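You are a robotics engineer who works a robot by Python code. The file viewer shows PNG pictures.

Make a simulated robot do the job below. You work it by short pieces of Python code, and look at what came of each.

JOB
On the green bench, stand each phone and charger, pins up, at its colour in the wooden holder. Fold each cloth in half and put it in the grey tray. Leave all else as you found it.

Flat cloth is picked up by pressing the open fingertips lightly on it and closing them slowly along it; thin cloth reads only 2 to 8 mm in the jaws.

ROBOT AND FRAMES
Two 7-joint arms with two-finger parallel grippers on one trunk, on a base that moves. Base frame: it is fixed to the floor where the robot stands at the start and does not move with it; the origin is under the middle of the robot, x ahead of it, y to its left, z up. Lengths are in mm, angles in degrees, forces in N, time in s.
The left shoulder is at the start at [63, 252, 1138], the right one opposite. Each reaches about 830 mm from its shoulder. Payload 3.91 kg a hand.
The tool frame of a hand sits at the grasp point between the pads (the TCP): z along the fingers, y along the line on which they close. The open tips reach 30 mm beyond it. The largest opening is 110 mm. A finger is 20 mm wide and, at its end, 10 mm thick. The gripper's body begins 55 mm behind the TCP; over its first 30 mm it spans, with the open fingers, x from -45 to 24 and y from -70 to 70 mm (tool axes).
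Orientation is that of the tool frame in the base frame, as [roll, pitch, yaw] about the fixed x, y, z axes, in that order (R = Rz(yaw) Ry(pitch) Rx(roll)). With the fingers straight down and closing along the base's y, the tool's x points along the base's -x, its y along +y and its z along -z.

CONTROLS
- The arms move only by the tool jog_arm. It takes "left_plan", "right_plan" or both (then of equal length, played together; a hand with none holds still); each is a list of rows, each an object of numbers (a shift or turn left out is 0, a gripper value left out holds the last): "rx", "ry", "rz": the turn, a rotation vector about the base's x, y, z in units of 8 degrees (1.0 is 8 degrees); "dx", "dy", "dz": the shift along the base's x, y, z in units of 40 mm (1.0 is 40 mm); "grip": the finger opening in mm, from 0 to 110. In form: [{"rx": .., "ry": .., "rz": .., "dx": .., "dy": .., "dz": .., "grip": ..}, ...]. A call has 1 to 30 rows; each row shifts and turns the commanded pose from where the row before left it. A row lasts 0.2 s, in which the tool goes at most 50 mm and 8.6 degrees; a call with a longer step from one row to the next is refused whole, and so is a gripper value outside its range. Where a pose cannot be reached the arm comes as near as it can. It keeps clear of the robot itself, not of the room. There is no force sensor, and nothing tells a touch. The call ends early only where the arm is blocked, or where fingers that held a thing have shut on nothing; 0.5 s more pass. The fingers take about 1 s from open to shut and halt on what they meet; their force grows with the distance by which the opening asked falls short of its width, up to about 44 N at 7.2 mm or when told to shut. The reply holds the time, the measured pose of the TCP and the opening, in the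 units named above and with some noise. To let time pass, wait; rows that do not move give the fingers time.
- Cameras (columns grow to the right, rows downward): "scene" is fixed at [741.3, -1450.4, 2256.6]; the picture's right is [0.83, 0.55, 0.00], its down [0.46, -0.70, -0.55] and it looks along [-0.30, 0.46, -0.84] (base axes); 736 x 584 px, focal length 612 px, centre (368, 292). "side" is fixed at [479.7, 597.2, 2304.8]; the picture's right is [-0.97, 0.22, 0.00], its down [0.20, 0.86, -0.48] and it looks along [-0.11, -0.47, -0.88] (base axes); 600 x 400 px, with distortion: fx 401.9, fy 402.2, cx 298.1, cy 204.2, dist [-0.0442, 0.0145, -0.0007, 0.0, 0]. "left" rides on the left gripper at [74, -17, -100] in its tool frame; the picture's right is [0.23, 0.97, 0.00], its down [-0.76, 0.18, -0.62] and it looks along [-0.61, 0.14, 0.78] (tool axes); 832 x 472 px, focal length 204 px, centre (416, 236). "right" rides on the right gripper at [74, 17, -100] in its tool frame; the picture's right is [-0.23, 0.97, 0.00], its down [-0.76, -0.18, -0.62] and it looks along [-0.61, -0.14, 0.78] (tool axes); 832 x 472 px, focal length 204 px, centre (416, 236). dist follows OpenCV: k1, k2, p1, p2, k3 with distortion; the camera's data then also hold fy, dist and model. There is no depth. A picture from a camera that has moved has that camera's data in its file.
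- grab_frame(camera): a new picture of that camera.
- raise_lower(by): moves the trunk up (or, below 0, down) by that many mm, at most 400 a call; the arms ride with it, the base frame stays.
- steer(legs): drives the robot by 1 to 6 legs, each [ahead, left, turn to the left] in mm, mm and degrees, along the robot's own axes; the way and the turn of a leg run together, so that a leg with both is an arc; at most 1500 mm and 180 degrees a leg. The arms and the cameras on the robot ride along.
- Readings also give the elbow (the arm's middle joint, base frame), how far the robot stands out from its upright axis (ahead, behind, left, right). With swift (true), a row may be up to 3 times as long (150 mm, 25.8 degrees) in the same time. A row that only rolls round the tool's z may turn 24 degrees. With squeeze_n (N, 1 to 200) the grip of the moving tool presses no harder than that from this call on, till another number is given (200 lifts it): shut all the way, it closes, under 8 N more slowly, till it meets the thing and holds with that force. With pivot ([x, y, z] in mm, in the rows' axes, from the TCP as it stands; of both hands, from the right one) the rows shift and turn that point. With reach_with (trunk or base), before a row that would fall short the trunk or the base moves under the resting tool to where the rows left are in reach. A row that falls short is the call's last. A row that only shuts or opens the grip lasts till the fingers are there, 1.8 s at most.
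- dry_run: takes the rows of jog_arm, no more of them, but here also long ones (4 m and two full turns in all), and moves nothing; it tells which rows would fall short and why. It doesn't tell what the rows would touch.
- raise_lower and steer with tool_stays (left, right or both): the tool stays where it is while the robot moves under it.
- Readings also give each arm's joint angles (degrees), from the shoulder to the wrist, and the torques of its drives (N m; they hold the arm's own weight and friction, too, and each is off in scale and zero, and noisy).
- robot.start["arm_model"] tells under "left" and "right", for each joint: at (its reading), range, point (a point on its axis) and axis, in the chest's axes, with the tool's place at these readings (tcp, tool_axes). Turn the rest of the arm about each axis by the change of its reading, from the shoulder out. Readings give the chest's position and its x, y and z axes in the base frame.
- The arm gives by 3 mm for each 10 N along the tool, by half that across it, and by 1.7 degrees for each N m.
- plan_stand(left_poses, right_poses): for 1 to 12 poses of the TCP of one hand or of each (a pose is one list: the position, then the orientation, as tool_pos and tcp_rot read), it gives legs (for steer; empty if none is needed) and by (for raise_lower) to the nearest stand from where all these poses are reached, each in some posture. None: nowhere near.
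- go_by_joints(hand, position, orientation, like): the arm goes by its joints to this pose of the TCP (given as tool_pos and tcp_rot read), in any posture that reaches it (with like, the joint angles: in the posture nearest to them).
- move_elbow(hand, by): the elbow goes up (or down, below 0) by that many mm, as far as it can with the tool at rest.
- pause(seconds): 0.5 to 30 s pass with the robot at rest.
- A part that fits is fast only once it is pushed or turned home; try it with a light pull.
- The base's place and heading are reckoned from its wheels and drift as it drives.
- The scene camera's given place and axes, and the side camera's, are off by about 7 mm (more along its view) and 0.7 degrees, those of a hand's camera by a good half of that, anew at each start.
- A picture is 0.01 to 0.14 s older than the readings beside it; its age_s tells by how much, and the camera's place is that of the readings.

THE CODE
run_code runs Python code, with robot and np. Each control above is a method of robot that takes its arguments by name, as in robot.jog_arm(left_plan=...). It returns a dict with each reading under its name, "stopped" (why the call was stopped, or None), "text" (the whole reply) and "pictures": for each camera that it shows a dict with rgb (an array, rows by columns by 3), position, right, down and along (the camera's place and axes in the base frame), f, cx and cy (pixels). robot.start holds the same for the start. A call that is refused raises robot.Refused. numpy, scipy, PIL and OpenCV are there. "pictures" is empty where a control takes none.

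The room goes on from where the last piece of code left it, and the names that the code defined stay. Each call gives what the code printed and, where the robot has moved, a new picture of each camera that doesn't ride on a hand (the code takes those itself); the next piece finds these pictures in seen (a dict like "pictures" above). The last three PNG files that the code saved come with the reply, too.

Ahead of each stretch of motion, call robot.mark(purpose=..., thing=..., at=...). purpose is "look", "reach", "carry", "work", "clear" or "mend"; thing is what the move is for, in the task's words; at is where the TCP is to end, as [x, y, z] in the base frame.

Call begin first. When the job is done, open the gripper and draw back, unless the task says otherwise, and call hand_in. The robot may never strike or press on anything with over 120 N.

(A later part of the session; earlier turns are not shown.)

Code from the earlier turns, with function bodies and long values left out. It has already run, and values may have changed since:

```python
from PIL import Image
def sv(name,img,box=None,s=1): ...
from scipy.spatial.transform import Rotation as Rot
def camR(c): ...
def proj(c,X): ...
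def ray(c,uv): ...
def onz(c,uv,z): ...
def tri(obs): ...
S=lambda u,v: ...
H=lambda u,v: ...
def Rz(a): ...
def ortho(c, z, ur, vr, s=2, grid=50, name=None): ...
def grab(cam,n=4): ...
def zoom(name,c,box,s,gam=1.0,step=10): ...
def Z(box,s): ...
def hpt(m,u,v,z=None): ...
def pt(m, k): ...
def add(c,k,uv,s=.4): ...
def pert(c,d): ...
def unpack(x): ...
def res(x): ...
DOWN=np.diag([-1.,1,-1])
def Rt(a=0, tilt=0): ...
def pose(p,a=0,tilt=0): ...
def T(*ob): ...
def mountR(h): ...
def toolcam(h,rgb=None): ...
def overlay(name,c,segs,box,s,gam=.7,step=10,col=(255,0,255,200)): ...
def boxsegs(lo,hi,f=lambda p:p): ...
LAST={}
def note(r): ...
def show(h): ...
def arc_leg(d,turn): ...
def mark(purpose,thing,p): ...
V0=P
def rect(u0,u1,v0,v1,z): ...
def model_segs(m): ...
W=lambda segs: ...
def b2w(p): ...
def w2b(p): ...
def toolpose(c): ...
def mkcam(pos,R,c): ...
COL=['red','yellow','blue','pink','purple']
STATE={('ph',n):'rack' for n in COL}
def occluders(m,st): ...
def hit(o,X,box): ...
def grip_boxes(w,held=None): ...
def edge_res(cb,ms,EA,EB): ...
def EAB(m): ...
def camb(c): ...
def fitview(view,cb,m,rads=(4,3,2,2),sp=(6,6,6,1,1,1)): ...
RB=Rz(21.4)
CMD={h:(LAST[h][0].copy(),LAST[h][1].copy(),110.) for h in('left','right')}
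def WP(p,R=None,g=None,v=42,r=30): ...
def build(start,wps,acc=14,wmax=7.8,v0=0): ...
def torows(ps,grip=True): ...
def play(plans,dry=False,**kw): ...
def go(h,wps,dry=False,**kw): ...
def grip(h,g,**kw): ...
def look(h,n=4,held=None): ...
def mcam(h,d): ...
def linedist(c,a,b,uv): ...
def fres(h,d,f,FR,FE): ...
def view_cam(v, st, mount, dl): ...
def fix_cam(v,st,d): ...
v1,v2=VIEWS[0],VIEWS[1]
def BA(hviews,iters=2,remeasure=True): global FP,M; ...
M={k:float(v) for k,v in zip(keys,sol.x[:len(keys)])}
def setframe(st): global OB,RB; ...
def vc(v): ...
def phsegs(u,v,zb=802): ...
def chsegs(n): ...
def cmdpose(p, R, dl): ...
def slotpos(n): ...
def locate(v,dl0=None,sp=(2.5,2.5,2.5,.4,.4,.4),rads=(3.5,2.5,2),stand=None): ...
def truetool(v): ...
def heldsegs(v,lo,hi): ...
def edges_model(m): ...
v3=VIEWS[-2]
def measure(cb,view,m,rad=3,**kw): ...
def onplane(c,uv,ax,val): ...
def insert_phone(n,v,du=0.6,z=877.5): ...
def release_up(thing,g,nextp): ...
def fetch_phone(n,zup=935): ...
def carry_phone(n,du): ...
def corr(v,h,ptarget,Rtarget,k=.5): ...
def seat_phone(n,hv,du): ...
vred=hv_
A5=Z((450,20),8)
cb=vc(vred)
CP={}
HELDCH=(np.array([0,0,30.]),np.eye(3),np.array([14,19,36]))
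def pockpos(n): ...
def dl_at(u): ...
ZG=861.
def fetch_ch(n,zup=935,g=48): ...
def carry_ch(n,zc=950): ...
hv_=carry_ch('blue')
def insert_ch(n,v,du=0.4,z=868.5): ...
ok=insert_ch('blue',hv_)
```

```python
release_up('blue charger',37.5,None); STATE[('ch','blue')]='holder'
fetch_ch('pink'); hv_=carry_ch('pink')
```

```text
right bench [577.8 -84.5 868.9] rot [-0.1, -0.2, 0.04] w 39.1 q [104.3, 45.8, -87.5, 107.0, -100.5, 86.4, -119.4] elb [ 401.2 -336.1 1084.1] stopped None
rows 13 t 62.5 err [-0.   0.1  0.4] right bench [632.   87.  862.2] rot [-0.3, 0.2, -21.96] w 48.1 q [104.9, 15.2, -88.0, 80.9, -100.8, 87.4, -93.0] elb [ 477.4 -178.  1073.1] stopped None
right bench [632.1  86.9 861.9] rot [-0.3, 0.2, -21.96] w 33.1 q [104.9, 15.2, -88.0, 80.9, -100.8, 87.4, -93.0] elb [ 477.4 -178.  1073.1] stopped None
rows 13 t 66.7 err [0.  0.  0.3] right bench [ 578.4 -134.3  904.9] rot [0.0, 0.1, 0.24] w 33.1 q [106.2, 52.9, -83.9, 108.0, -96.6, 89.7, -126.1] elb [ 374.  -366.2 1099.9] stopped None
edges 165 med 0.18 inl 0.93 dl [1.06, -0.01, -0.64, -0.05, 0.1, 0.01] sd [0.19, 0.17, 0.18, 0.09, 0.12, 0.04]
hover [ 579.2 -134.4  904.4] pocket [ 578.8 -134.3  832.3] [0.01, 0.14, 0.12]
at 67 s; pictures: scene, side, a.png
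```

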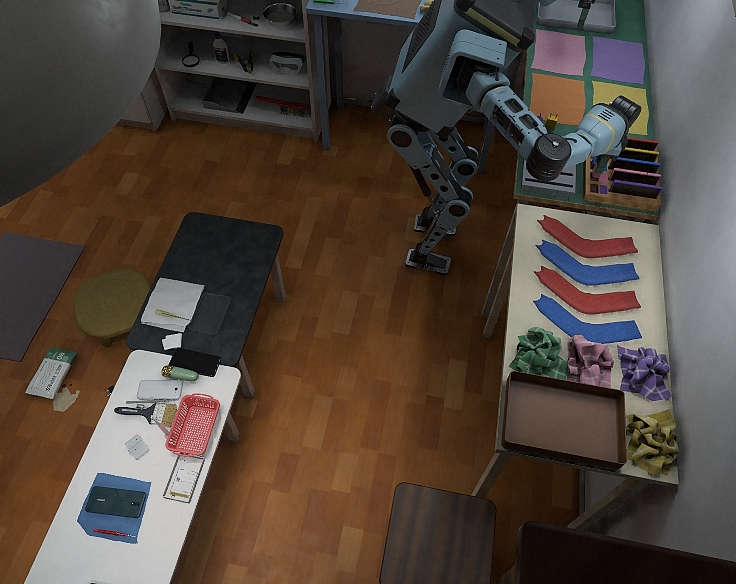

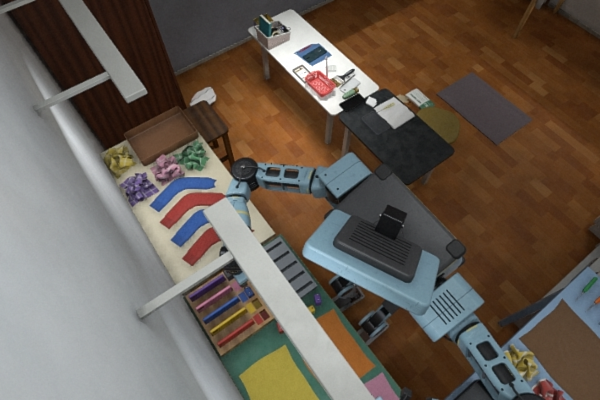

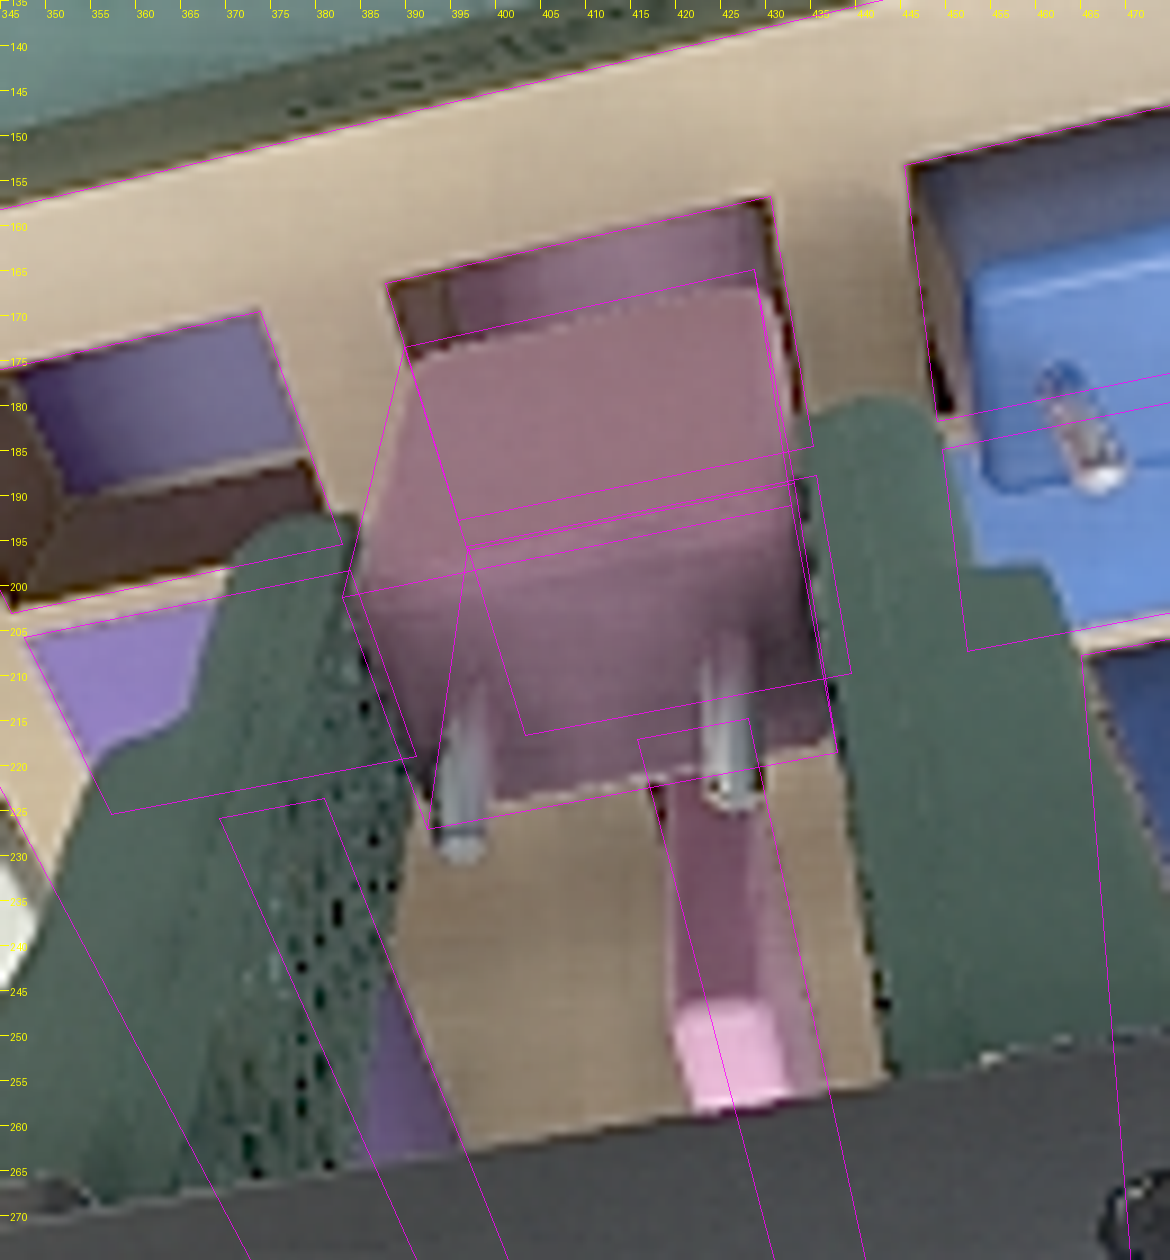

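```python
def seat_ch(n,hv,du=0.):
    assert insert_ch(n,hv,du,868.8)
    release_up(n+' charger',37,None); STATE[('ch',n)]='holder'
seat_ch('pink',hv_,0)
fetch_ch('purple',g=46); hv_=carry_ch('purple',zc=946)
```

```text
rows 4 t 68.0 err [-0.1  0.2  0.7] right bench [ 577.7 -134.1  869.9] rot [0.0, 0.0, 0.14] w 33.1 q [103.6, 52.4, -86.7, 106.9, -99.6, 85.6, -126.2] elb [ 374.  -364.1 1089. ] stopped None
edges 201 med 0.19 inl 0.95 dl [0.84, -0.78, -0.73, -0.01, 0.11, 0.0] sd [0.11, 0.11, 0.14, 0.07, 0.12, 0.03]
seated at [ 578.5 -134.9  869.5]
right bench [ 577.7 -134.   869.7] rot [0.0, 0.1, 0.14] w 37.1 q [103.6, 52.4, -86.7, 106.9, -99.7, 85.6, -126.2] elb [ 374.  -364.1 1089. ] stopped None
rows 16 t 72.4 err [-0.6  0.2  0. ] right bench [387.2  83.5 861. ] rot [-0.2, -0.1, -23.96] w 44.1 q [100.8, 21.8, -94.4, 131.5, -107.8, 92.3, -46.7] elb [ 462.  -214.9 1049. ] stopped None
right bench [387.2  83.5 860.9] rot [-0.2, -0.1, -23.96] w 33.1 q [100.8, 21.8, -94.5, 131.5, -107.8, 92.3, -46.7] elb [ 462.  -214.9 1049. ] stopped None
rows 16 t 76.9 err [-0.4 -0.4 -0. ] right bench [ 578.  -184.5  904.6] rot [-0.1, 0.1, 0.24] w 33.1 q [104.9, 58.9, -82.4, 106.8, -96.6, 89.5, -133.3] elb [ 346.3 -387.7 1102.2] stopped None
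edges 170 med 0.11 inl 0.94 dl [1.29, -0.54, -0.22, -0.14, 0.07, -0.04] sd [0.22, 0.15, 0.31, 0.09, 0.13, 0.03]
hover [ 579.1 -184.9  904.9] pocket [ 578.8 -184.2  832.3] [-0.26, 0.12, 0.07]
at 77 s; pictures: scene, side, b.png, a.png
```

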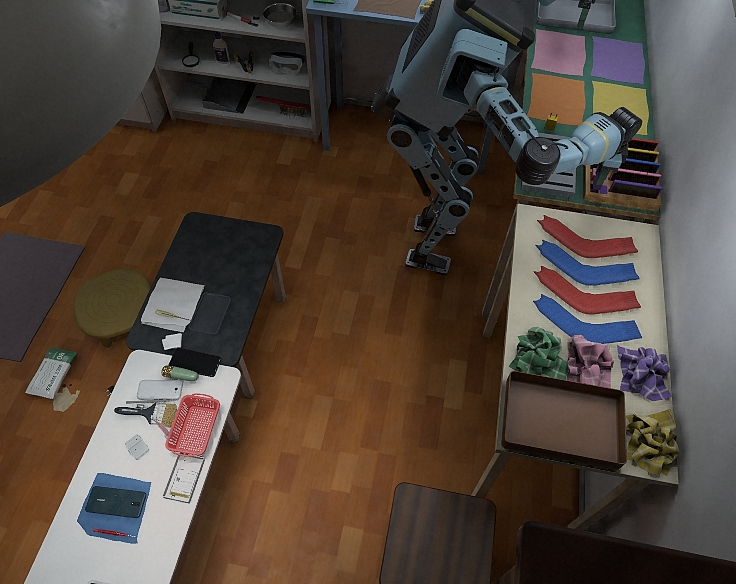

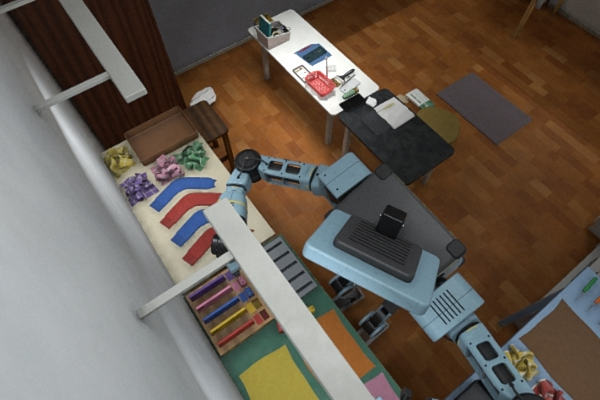

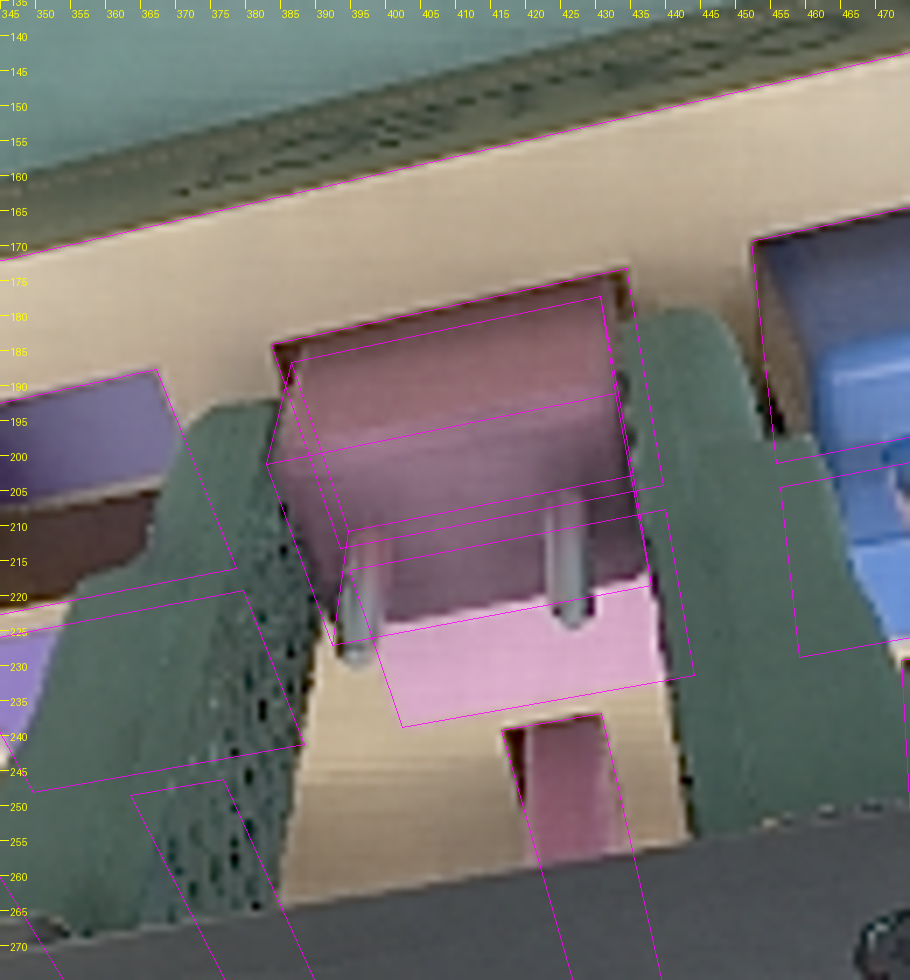

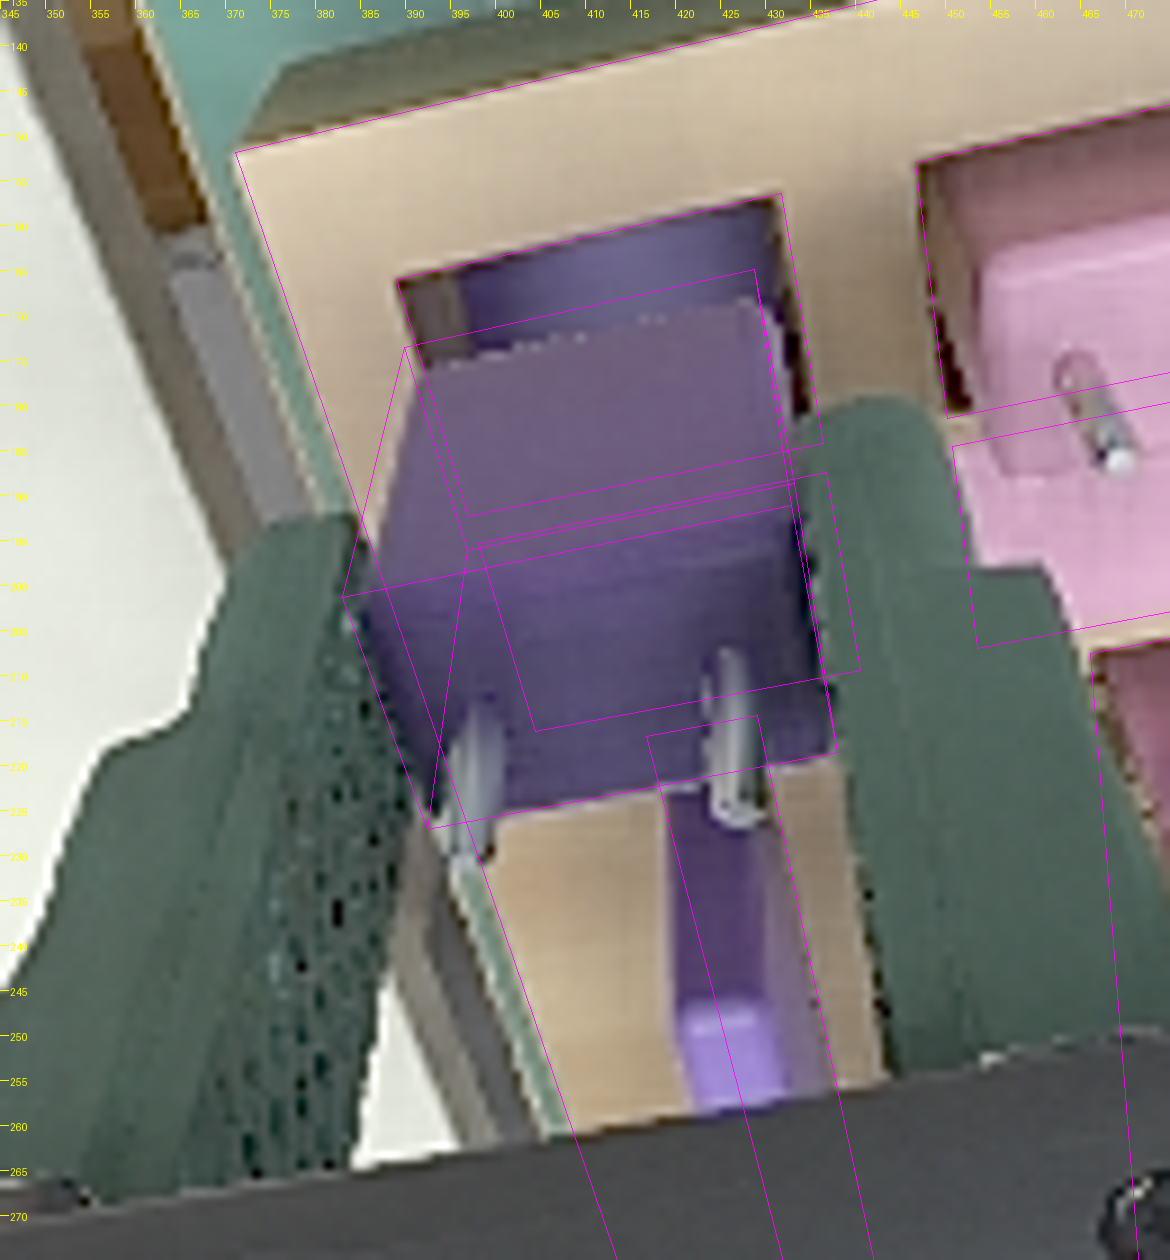

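```python
seat_ch('purple',hv_,0.6)
fetch_ch('yellow',g=48); hv_=carry_ch('yellow',zc=946)
```

```text
rows 4 t 78.1 err [-0.7  0.5  1.1] right bench [ 576.6 -183.1  869.9] rot [-0.1, 0.1, 0.24] w 33.1 q [101.2, 58.4, -83.7, 106.0, -99.6, 85.7, -133.3] elb [ 345.6 -386.  1088.1] stopped None
edges 180 med 0.18 inl 0.92 dl [0.74, -0.48, -0.26, -0.21, 0.12, -0.06] sd [0.13, 0.11, 0.28, 0.08, 0.13, 0.03]
seated at [ 577.1 -183.5  869.8]
right bench [ 576.2 -183.1  868.5] rot [-0.1, 0.1, 0.24] w 37.1 q [101.1, 58.4, -83.8, 106.0, -99.7, 85.6, -133.3] elb [ 345.6 -386.  1088.1] stopped None
rows 22 t 83.6 err [-0.5  0.3  0. ] right bench [435.2  99.5 861. ] rot [-0.1, -0.1, -97.46] w 46.1 q [99.1, 20.4, -89.8, 121.8, -107.0, 93.7, 17.7] elb [ 462.4 -207.4 1040. ] stopped None
right bench [435.1  99.6 861.1] rot [-0.1, -0.1, -97.46] w 33.1 q [99.1, 20.4, -89.8, 121.9, -107.1, 93.7, 17.7] elb [ 462.4 -207.4 1040. ] stopped None
rows 22 t 89.6 err [-0.6  0.4  0.5] right bench [577.7 -34.1 905.1] rot [0.0, 0.1, 0.14] w 33.1 q [105.3, 38.6, -82.8, 106.3, -98.4, 92.6, -113.9] elb [ 427.6 -303.7 1086.1] stopped None
edges 134 med 0.16 inl 0.94 dl [0.48, -0.18, -0.58, 0.03, -0.07, -0.05] sd [0.19, 0.15, 0.22, 0.08, 0.12, 0.04]
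hover [578.  -34.3 904.6] pocket [578.7 -34.6 832.3] [0.07, 0.05, 0.01]
at 90 s; pictures: scene, side, b.png, a.png
```

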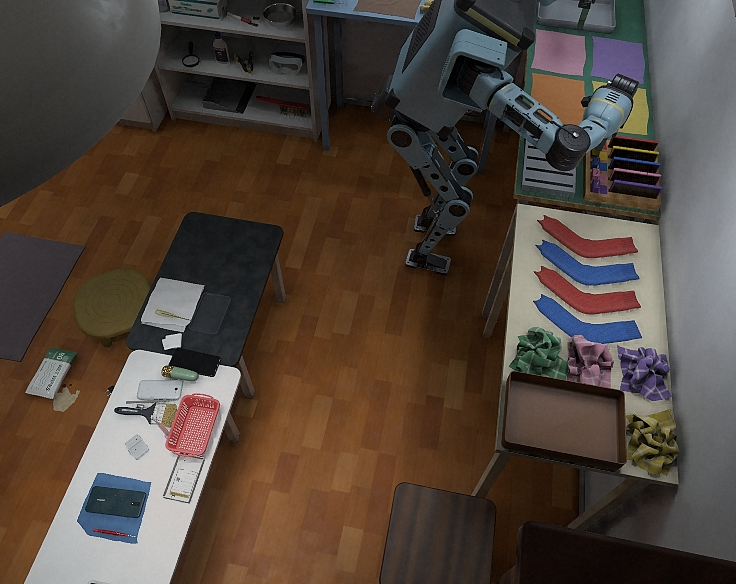

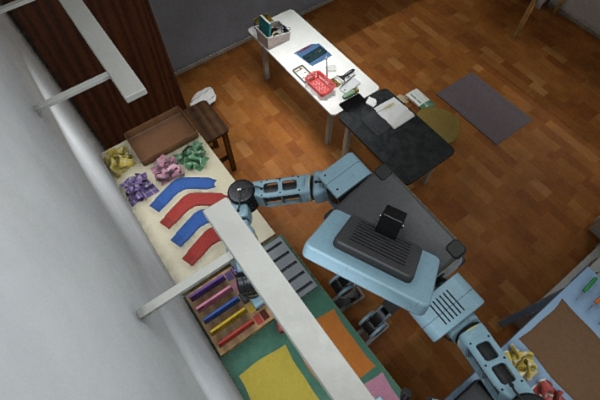

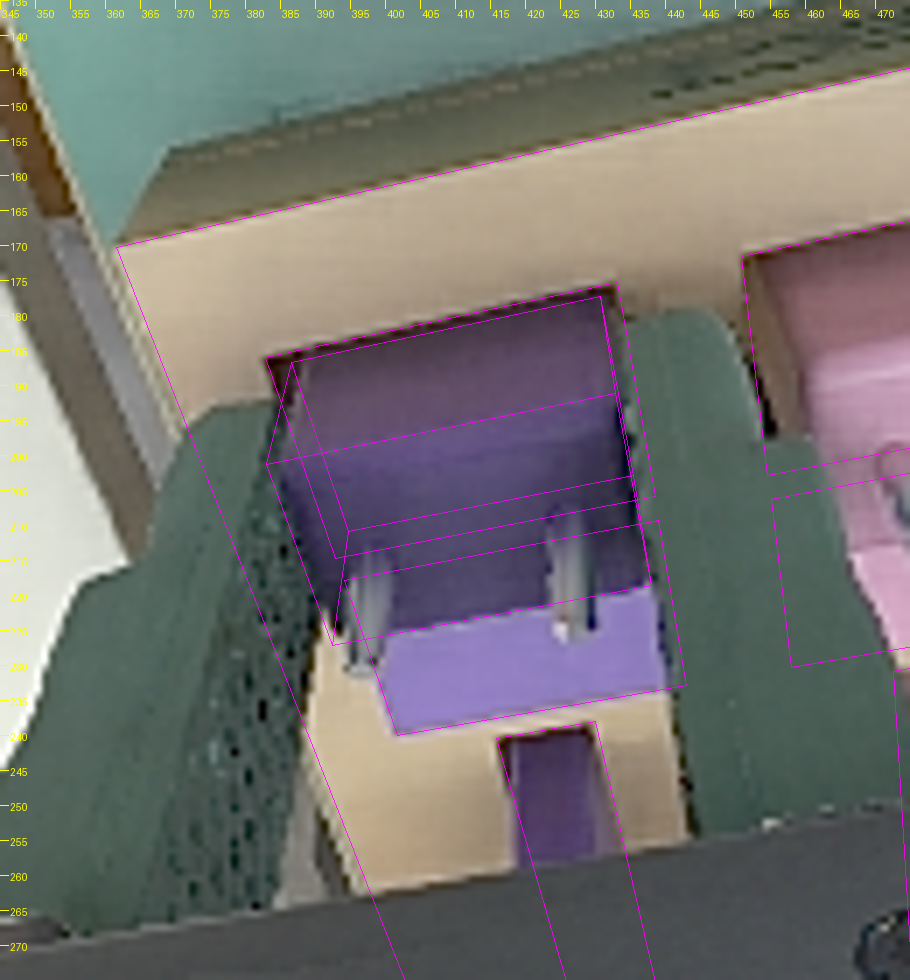

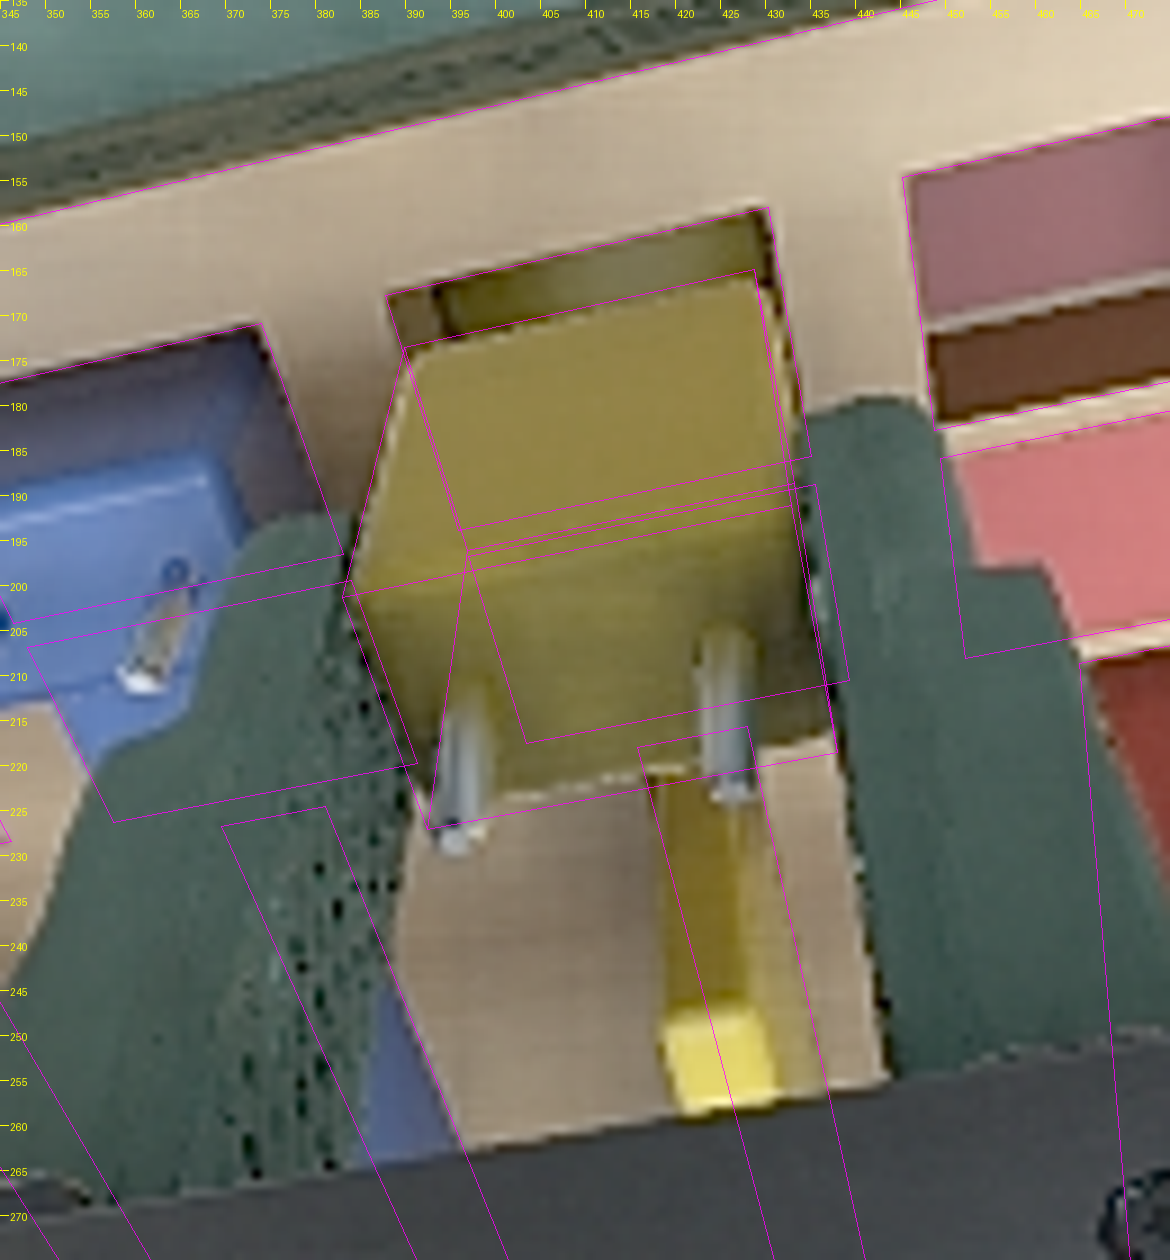

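```python
seat_ch('yellow',hv_,-0.5)
fetch_ch('red',g=48); hv_=carry_ch('red',zc=925)
```

```text
rows 4 t 90.8 err [-0.8  0.7  0.7] right bench [578.3 -33.9 869.8] rot [0.0, 0.1, 0.14] w 33.1 q [103.3, 38.3, -86.0, 105.0, -101.2, 88.5, -114.3] elb [ 426.4 -301.8 1074.3] stopped None
edges 121 med 0.19 inl 0.9 dl [0.43, -0.14, -0.42, 0.09, -0.08, -0.09] sd [0.11, 0.1, 0.17, 0.07, 0.12, 0.04]
seated at [578.5 -34.1 869.6]
right bench [578.2 -33.8 869.5] rot [0.0, 0.1, 0.14] w 37.1 q [103.2, 38.3, -86.0, 105.0, -101.3, 88.5, -114.3] elb [ 426.4 -301.8 1074.3] stopped None
rows 11 t 94.1 err [-0.7  0.8 -0.1] right bench [554.5  87.6 861.4] rot [0.1, 0.1, -15.36] w 48.1 q [102.1, 20.6, -87.1, 100.5, -103.7, 90.1, -85.7] elb [ 466.9 -209.3 1056.8] stopped None
right bench [554.5  87.6 861.4] rot [0.2, 0.1, -15.36] w 33.6 q [102.1, 20.6, -87.1, 100.6, -103.7, 90.1, -85.7] elb [ 466.9 -209.3 1056.8] stopped None
rows 9 t 97.6 err [-0.6  0.4  0.3] right bench [577.7  15.8 904.9] rot [-0.0, 0.0, 0.14] w 33.6 q [106.0, 31.0, -83.6, 103.5, -98.7, 92.9, -109.1] elb [ 450.3 -265.2 1083.9] stopped None
edges 128 med 0.13 inl 0.95 dl [0.0, -0.4, -0.34, 0.08, -0.07, -0.03] sd [0.19, 0.12, 0.32, 0.08, 0.1, 0.05]
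hover [577.3  15.3 905. ] pocket [578.7  15.3 832.3] [0.12, -0.04, 0.04]
at 98 s; pictures: scene, side, b.png, a.png
```

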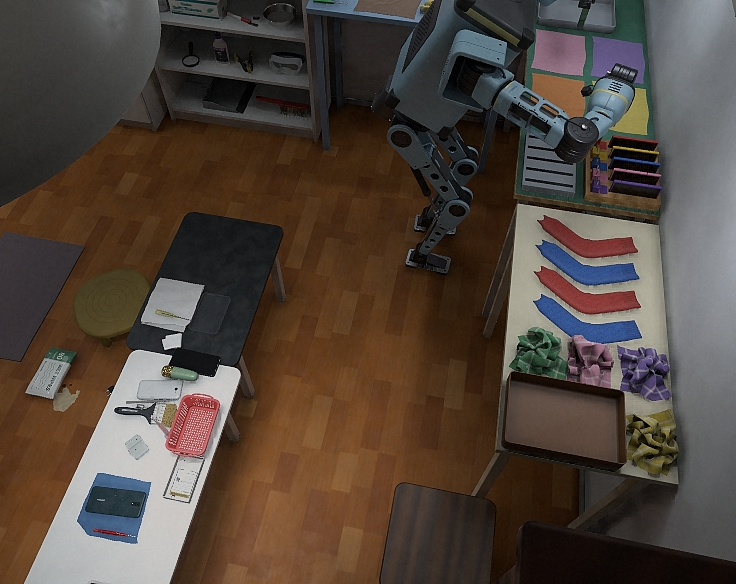

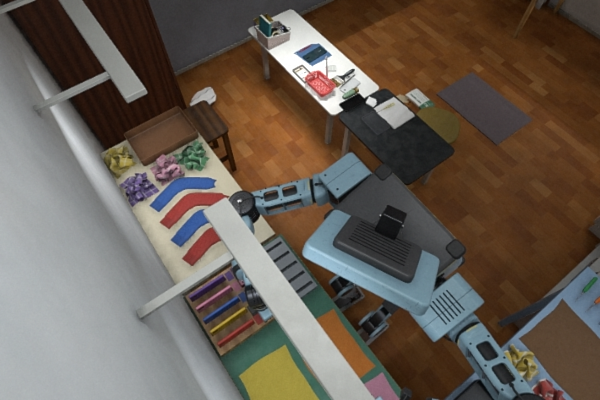

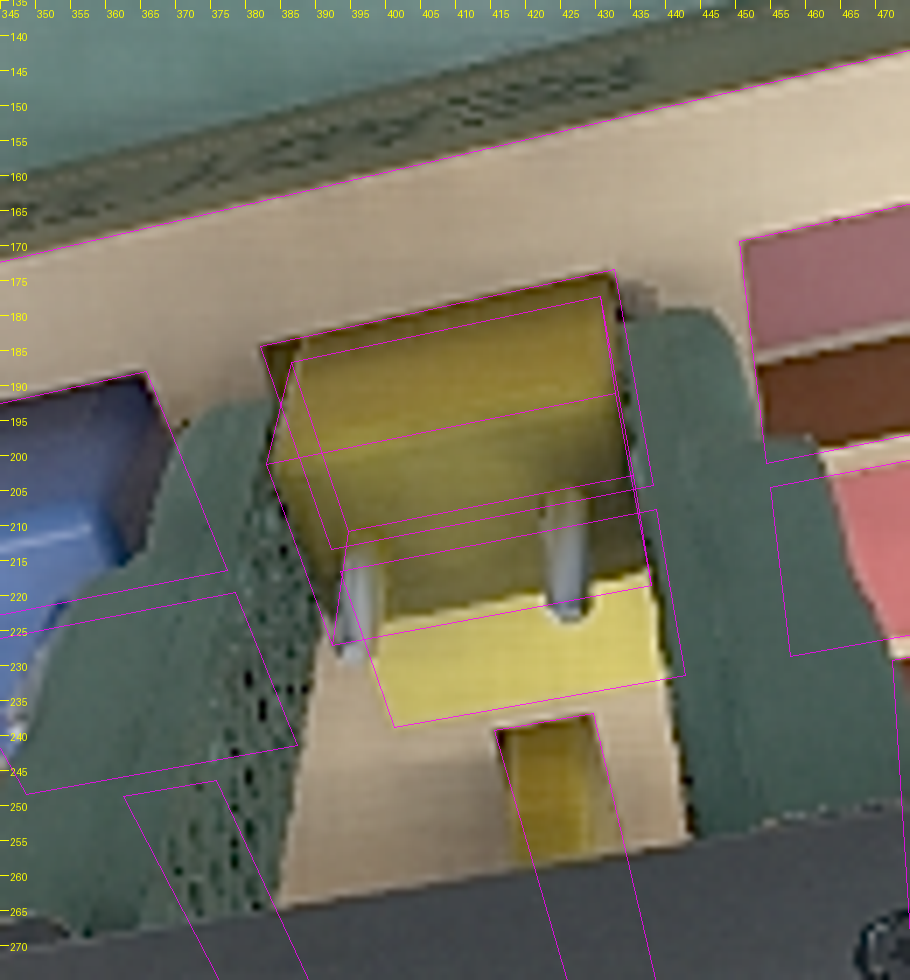

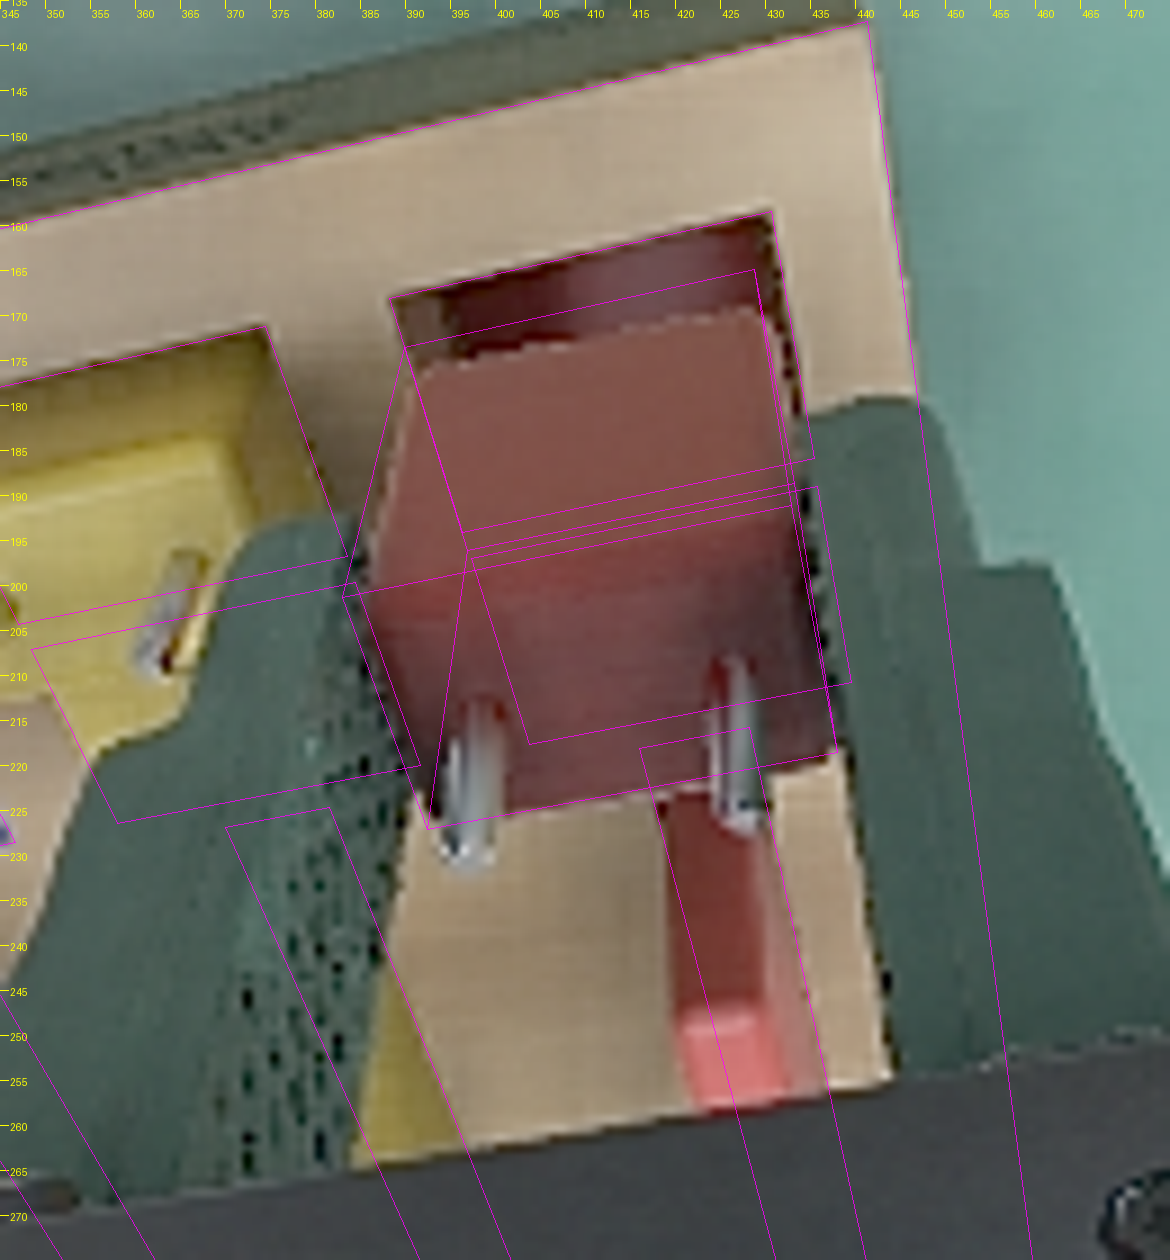

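```python
sp=pockpos('red'); p,R=corr(hv_,'right',[sp[0]-1.1,sp[1],868.8],Rz(2.2)@DOWN)
mark('carry','red charger',p)
r=go('right',[WP([p[0],p[1],898],R,v=8,r=2),WP([p[0],p[1],886],R,v=9,r=0),WP(p,R,v=13)])
c=look('right',3,held=HELDCH); locate(c,hv_['dl']); q=truetool(c)[0]; print('seated at',q)
assert q[2]<871.5 and not r['stopped']
release_up('red charger',37,None); STATE[('ch','red')]='holder'
c=look('right',3); sv('r.png',c['rgb'],None,2)
cl=look('left',4); sv('l.png',cl['rgb'],None,2)
print(LAST['r']['text'])
```

```text
rows 5 t 99.1 err [-0.6  0.4  0.8] right bench [577.5  16.  869.6] rot [-0.0, 0.1, 2.34] w 33.6 q [102.9, 30.7, -85.7, 102.2, -102.1, 89.8, -111.9] elb [ 447.8 -264.1 1066.9] stopped None
edges 100 med 0.16 inl 0.9 dl [0.01, -0.01, -0.18, 0.11, -0.24, -0.07] sd [0.2, 0.12, 0.37, 0.07, 0.17, 0.05]
seated at [577.4  16.1 869.7]
right bench [577.3  16.1 868.4] rot [0.1, 0.1, 2.34] w 36.5 q [102.8, 30.7, -85.7, 102.2, -102.2, 89.7, -111.9] elb [ 447.7 -264.  1066. ] stopped None
time_s: 99.6
left_tool_pos: [269.8, 648.2, 1003.6]
left_tcp_rot: [-179.9, 0.0, -159.1]
left_gripper_width: 109.9
left_joint angles: [5.6, 115.2, 19.9, 125.1, 108.0, -74.3, 41.5]
left_joint torques: [8.97, 11.13, 6.76, -2.51, -0.03, -0.05, 0.01]
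left_elbow: [-18.9, 727.0, 1268.1]
right_tool_pos: [534.6, 228.2, 868.4]
right_tcp_rot: [179.9, -0.1, -156.1]
right_gripper_width: 36.5
right_joint angles: [102.8, 30.7, -85.7, 102.2, -102.2, 89.7, -111.9]
right_joint torques: [18.09, 0.43, 9.51, 1.46, -0.02, -0.15, -0.06]
right_elbow: [517.0, -79.9, 1066.0]
right joints allow a turn about the tool's z of: [290.0, -60.0]
trunk travel left (down, up): [-401.0, 113.0]
robot x, y, heading: [39.4, 164.9, 21.0]
stands out: [530.0, 290.0, 630.0, 460.0]
chest position: [84.5, 179.8, 1146.0]
chest axes: [[0.834, 0.3189, -0.4502], [-0.3572, 0.934, 0.0], [0.4205, 0.1608, 0.8929]]
at 100 s; pictures: scene, side, r.png, l.png
```

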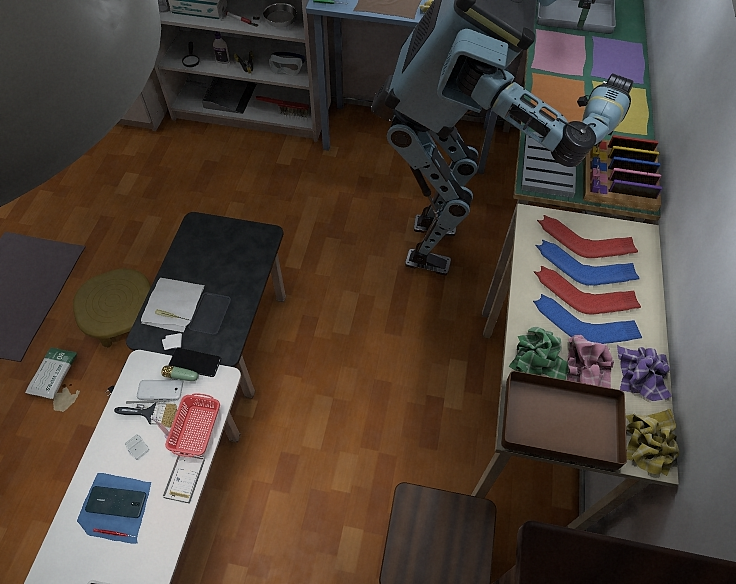

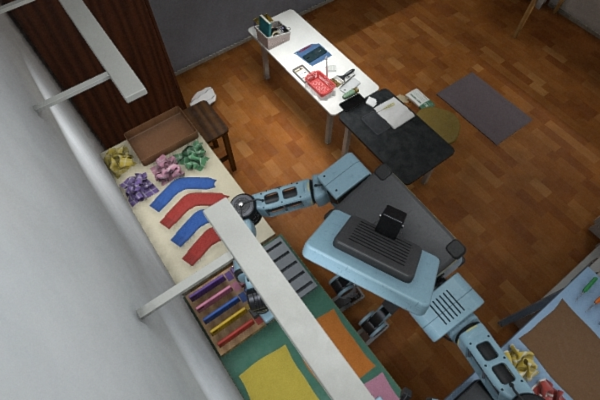

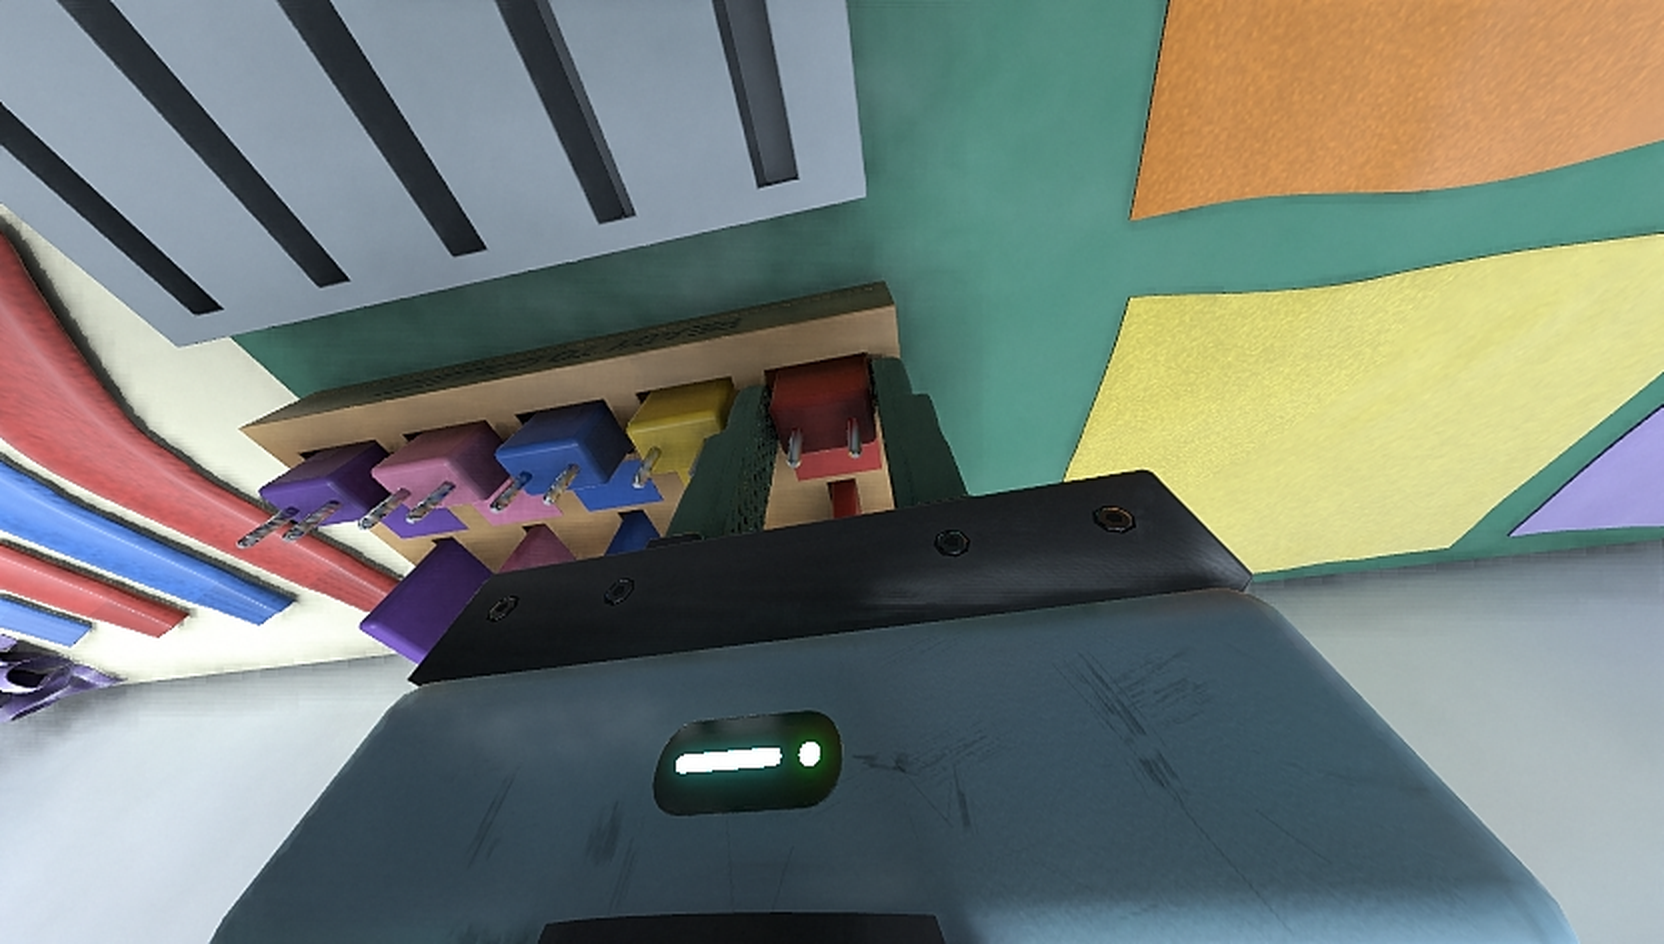

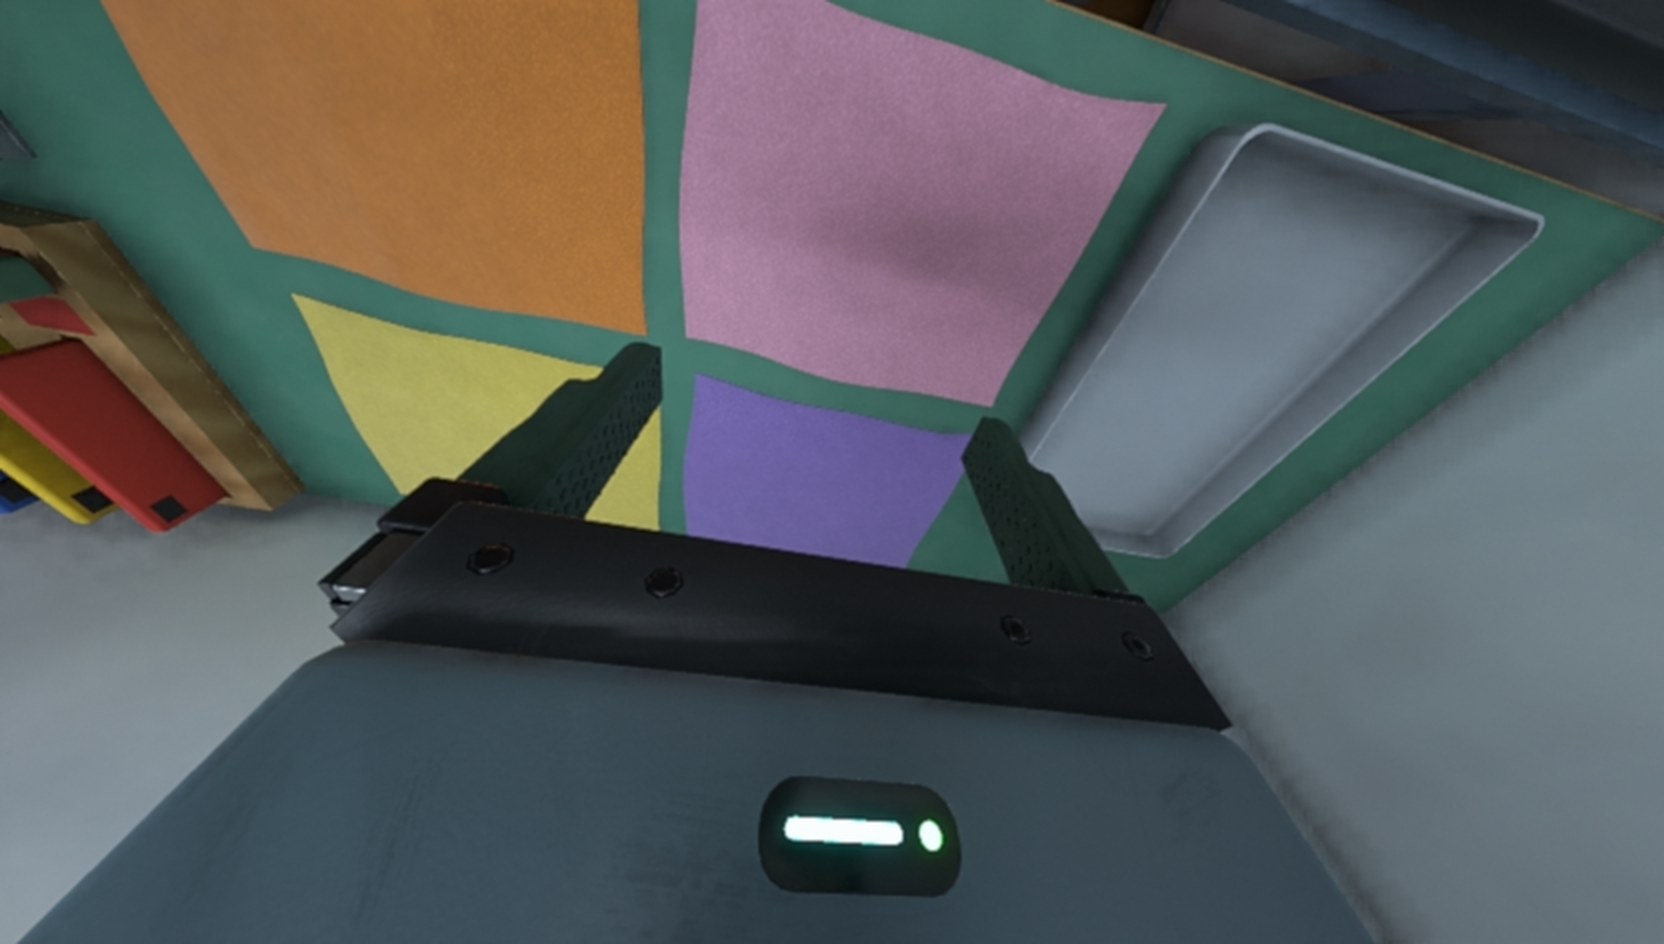

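```python
a=zoom(None,cl,(245,160,345,270),8,.5,5); b=zoom(None,cl,(470,195,570,305),8,.5,5)
im=Image.new('RGB',(1600,880)); im.paste(a,(0,0)); im.paste(b,(800,0)); im.save('a.png')
a=zoom(None,V0['left'],(245,160,345,270),8,.5,5); b=zoom(None,V0['left'],(470,195,570,305),8,.5,5)
im=Image.new('RGB',(1600,880)); im.paste(a,(0,0)); im.paste(b,(800,0)); im.save('b.png')
CMD['left']=(LAST['left'][0].copy(),LAST['left'][1].copy(),110.)
def Rr(a=0,roll=0,tilt=0):
    # roll>0: the wrist leans to +v (fingers point to -v)
    return RB@Rot.from_euler('x',-roll,degrees=True).as_matrix()@Rz(a)@Rot.from_euler('y',-tilt,degrees=True).as_matrix()@DOWN
def test(h,seq):
    ps=[CMD[h]]+[(b2w(p),R,CMD[h][2]) for p,R in seq]
    print(robot.dry_run(**{h+'_plan':torows(ps)})['text'])
test('left',[([455,650,830],Rr()),([455,530,930],Rr()),([455,440,835],Rr(0,-40))])
test('left',[([675,645,830],Rr()),([675,530,930],Rr()),([675,450,835],Rr(0,-40))])
test('left',[([455,365,830],Rr()),([455,250,930],Rr()),([455,170,835],Rr(0,-40))])
test('left',[([675,365,830],Rr()),([675,250,930],Rr()),([675,170,835],Rr(0,-20)),([675,170,835],Rr(0,-40))])
test('left',[([675,150,830],Rr()),([675,250,930],Rr()),([675,350,835],Rr(0,40))])
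test('left',[([510,740,1020],Rr()),([510,850,845],Rr()),([510,850,845],Rr(0,20)),([510,850,845],Rr(0,40))])
test('left',[([510,860,1020],Rr()),([510,740,845],Rr(0,-30))])
```

```text
every row is in reach
left hand would fall short: row 3 (row 3: joint 1, 2 at its end (1 is at the shoulder); short by 18.0 mm and 6.0 degrees; another posture of the arm reaches the last pose; with reach_with the robot looks for a place from which the rows are in reach)
left hand would fall short: row 3 (row 3: joint 2 at its end (1 is at the shoulder); short by 117.0 mm and 38.0 degrees; the last pose is in reach with the trunk moved by -50.0 mm; with reach_with the robot looks for a place from which the rows are in reach)
left hand would fall short: row 2, 3, 4 (row 2: joint 1, 2 at its end (1 is at the shoulder); short by 111.0 mm and 0.0 degrees; the last pose is in reach with the trunk moved by -150.0 mm; with reach_with the robot looks for a place from which the rows are in reach)
left hand would fall short: row 1, 2, 3 (row 1: joint 1, 2 at its end (1 is at the shoulder); short by 155.0 mm and 0.0 degrees; another posture of the arm reaches the last pose; with reach_with the robot looks for a place from which the rows are in reach)
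left hand would fall short: row 4 (row 4: joint 1, 5 at its end (1 is at the shoulder); short by 1.0 mm and 20.0 degrees; no clear posture reaches the last pose from here; it does with the base 71.0 mm ahead and 71.0 to the left and the trunk moved by -150.0; with reach_with the robot looks for a place from which the rows are in reach)
every row is in reach
at 100 s; pictures: scene, side, a.png, b.png
```

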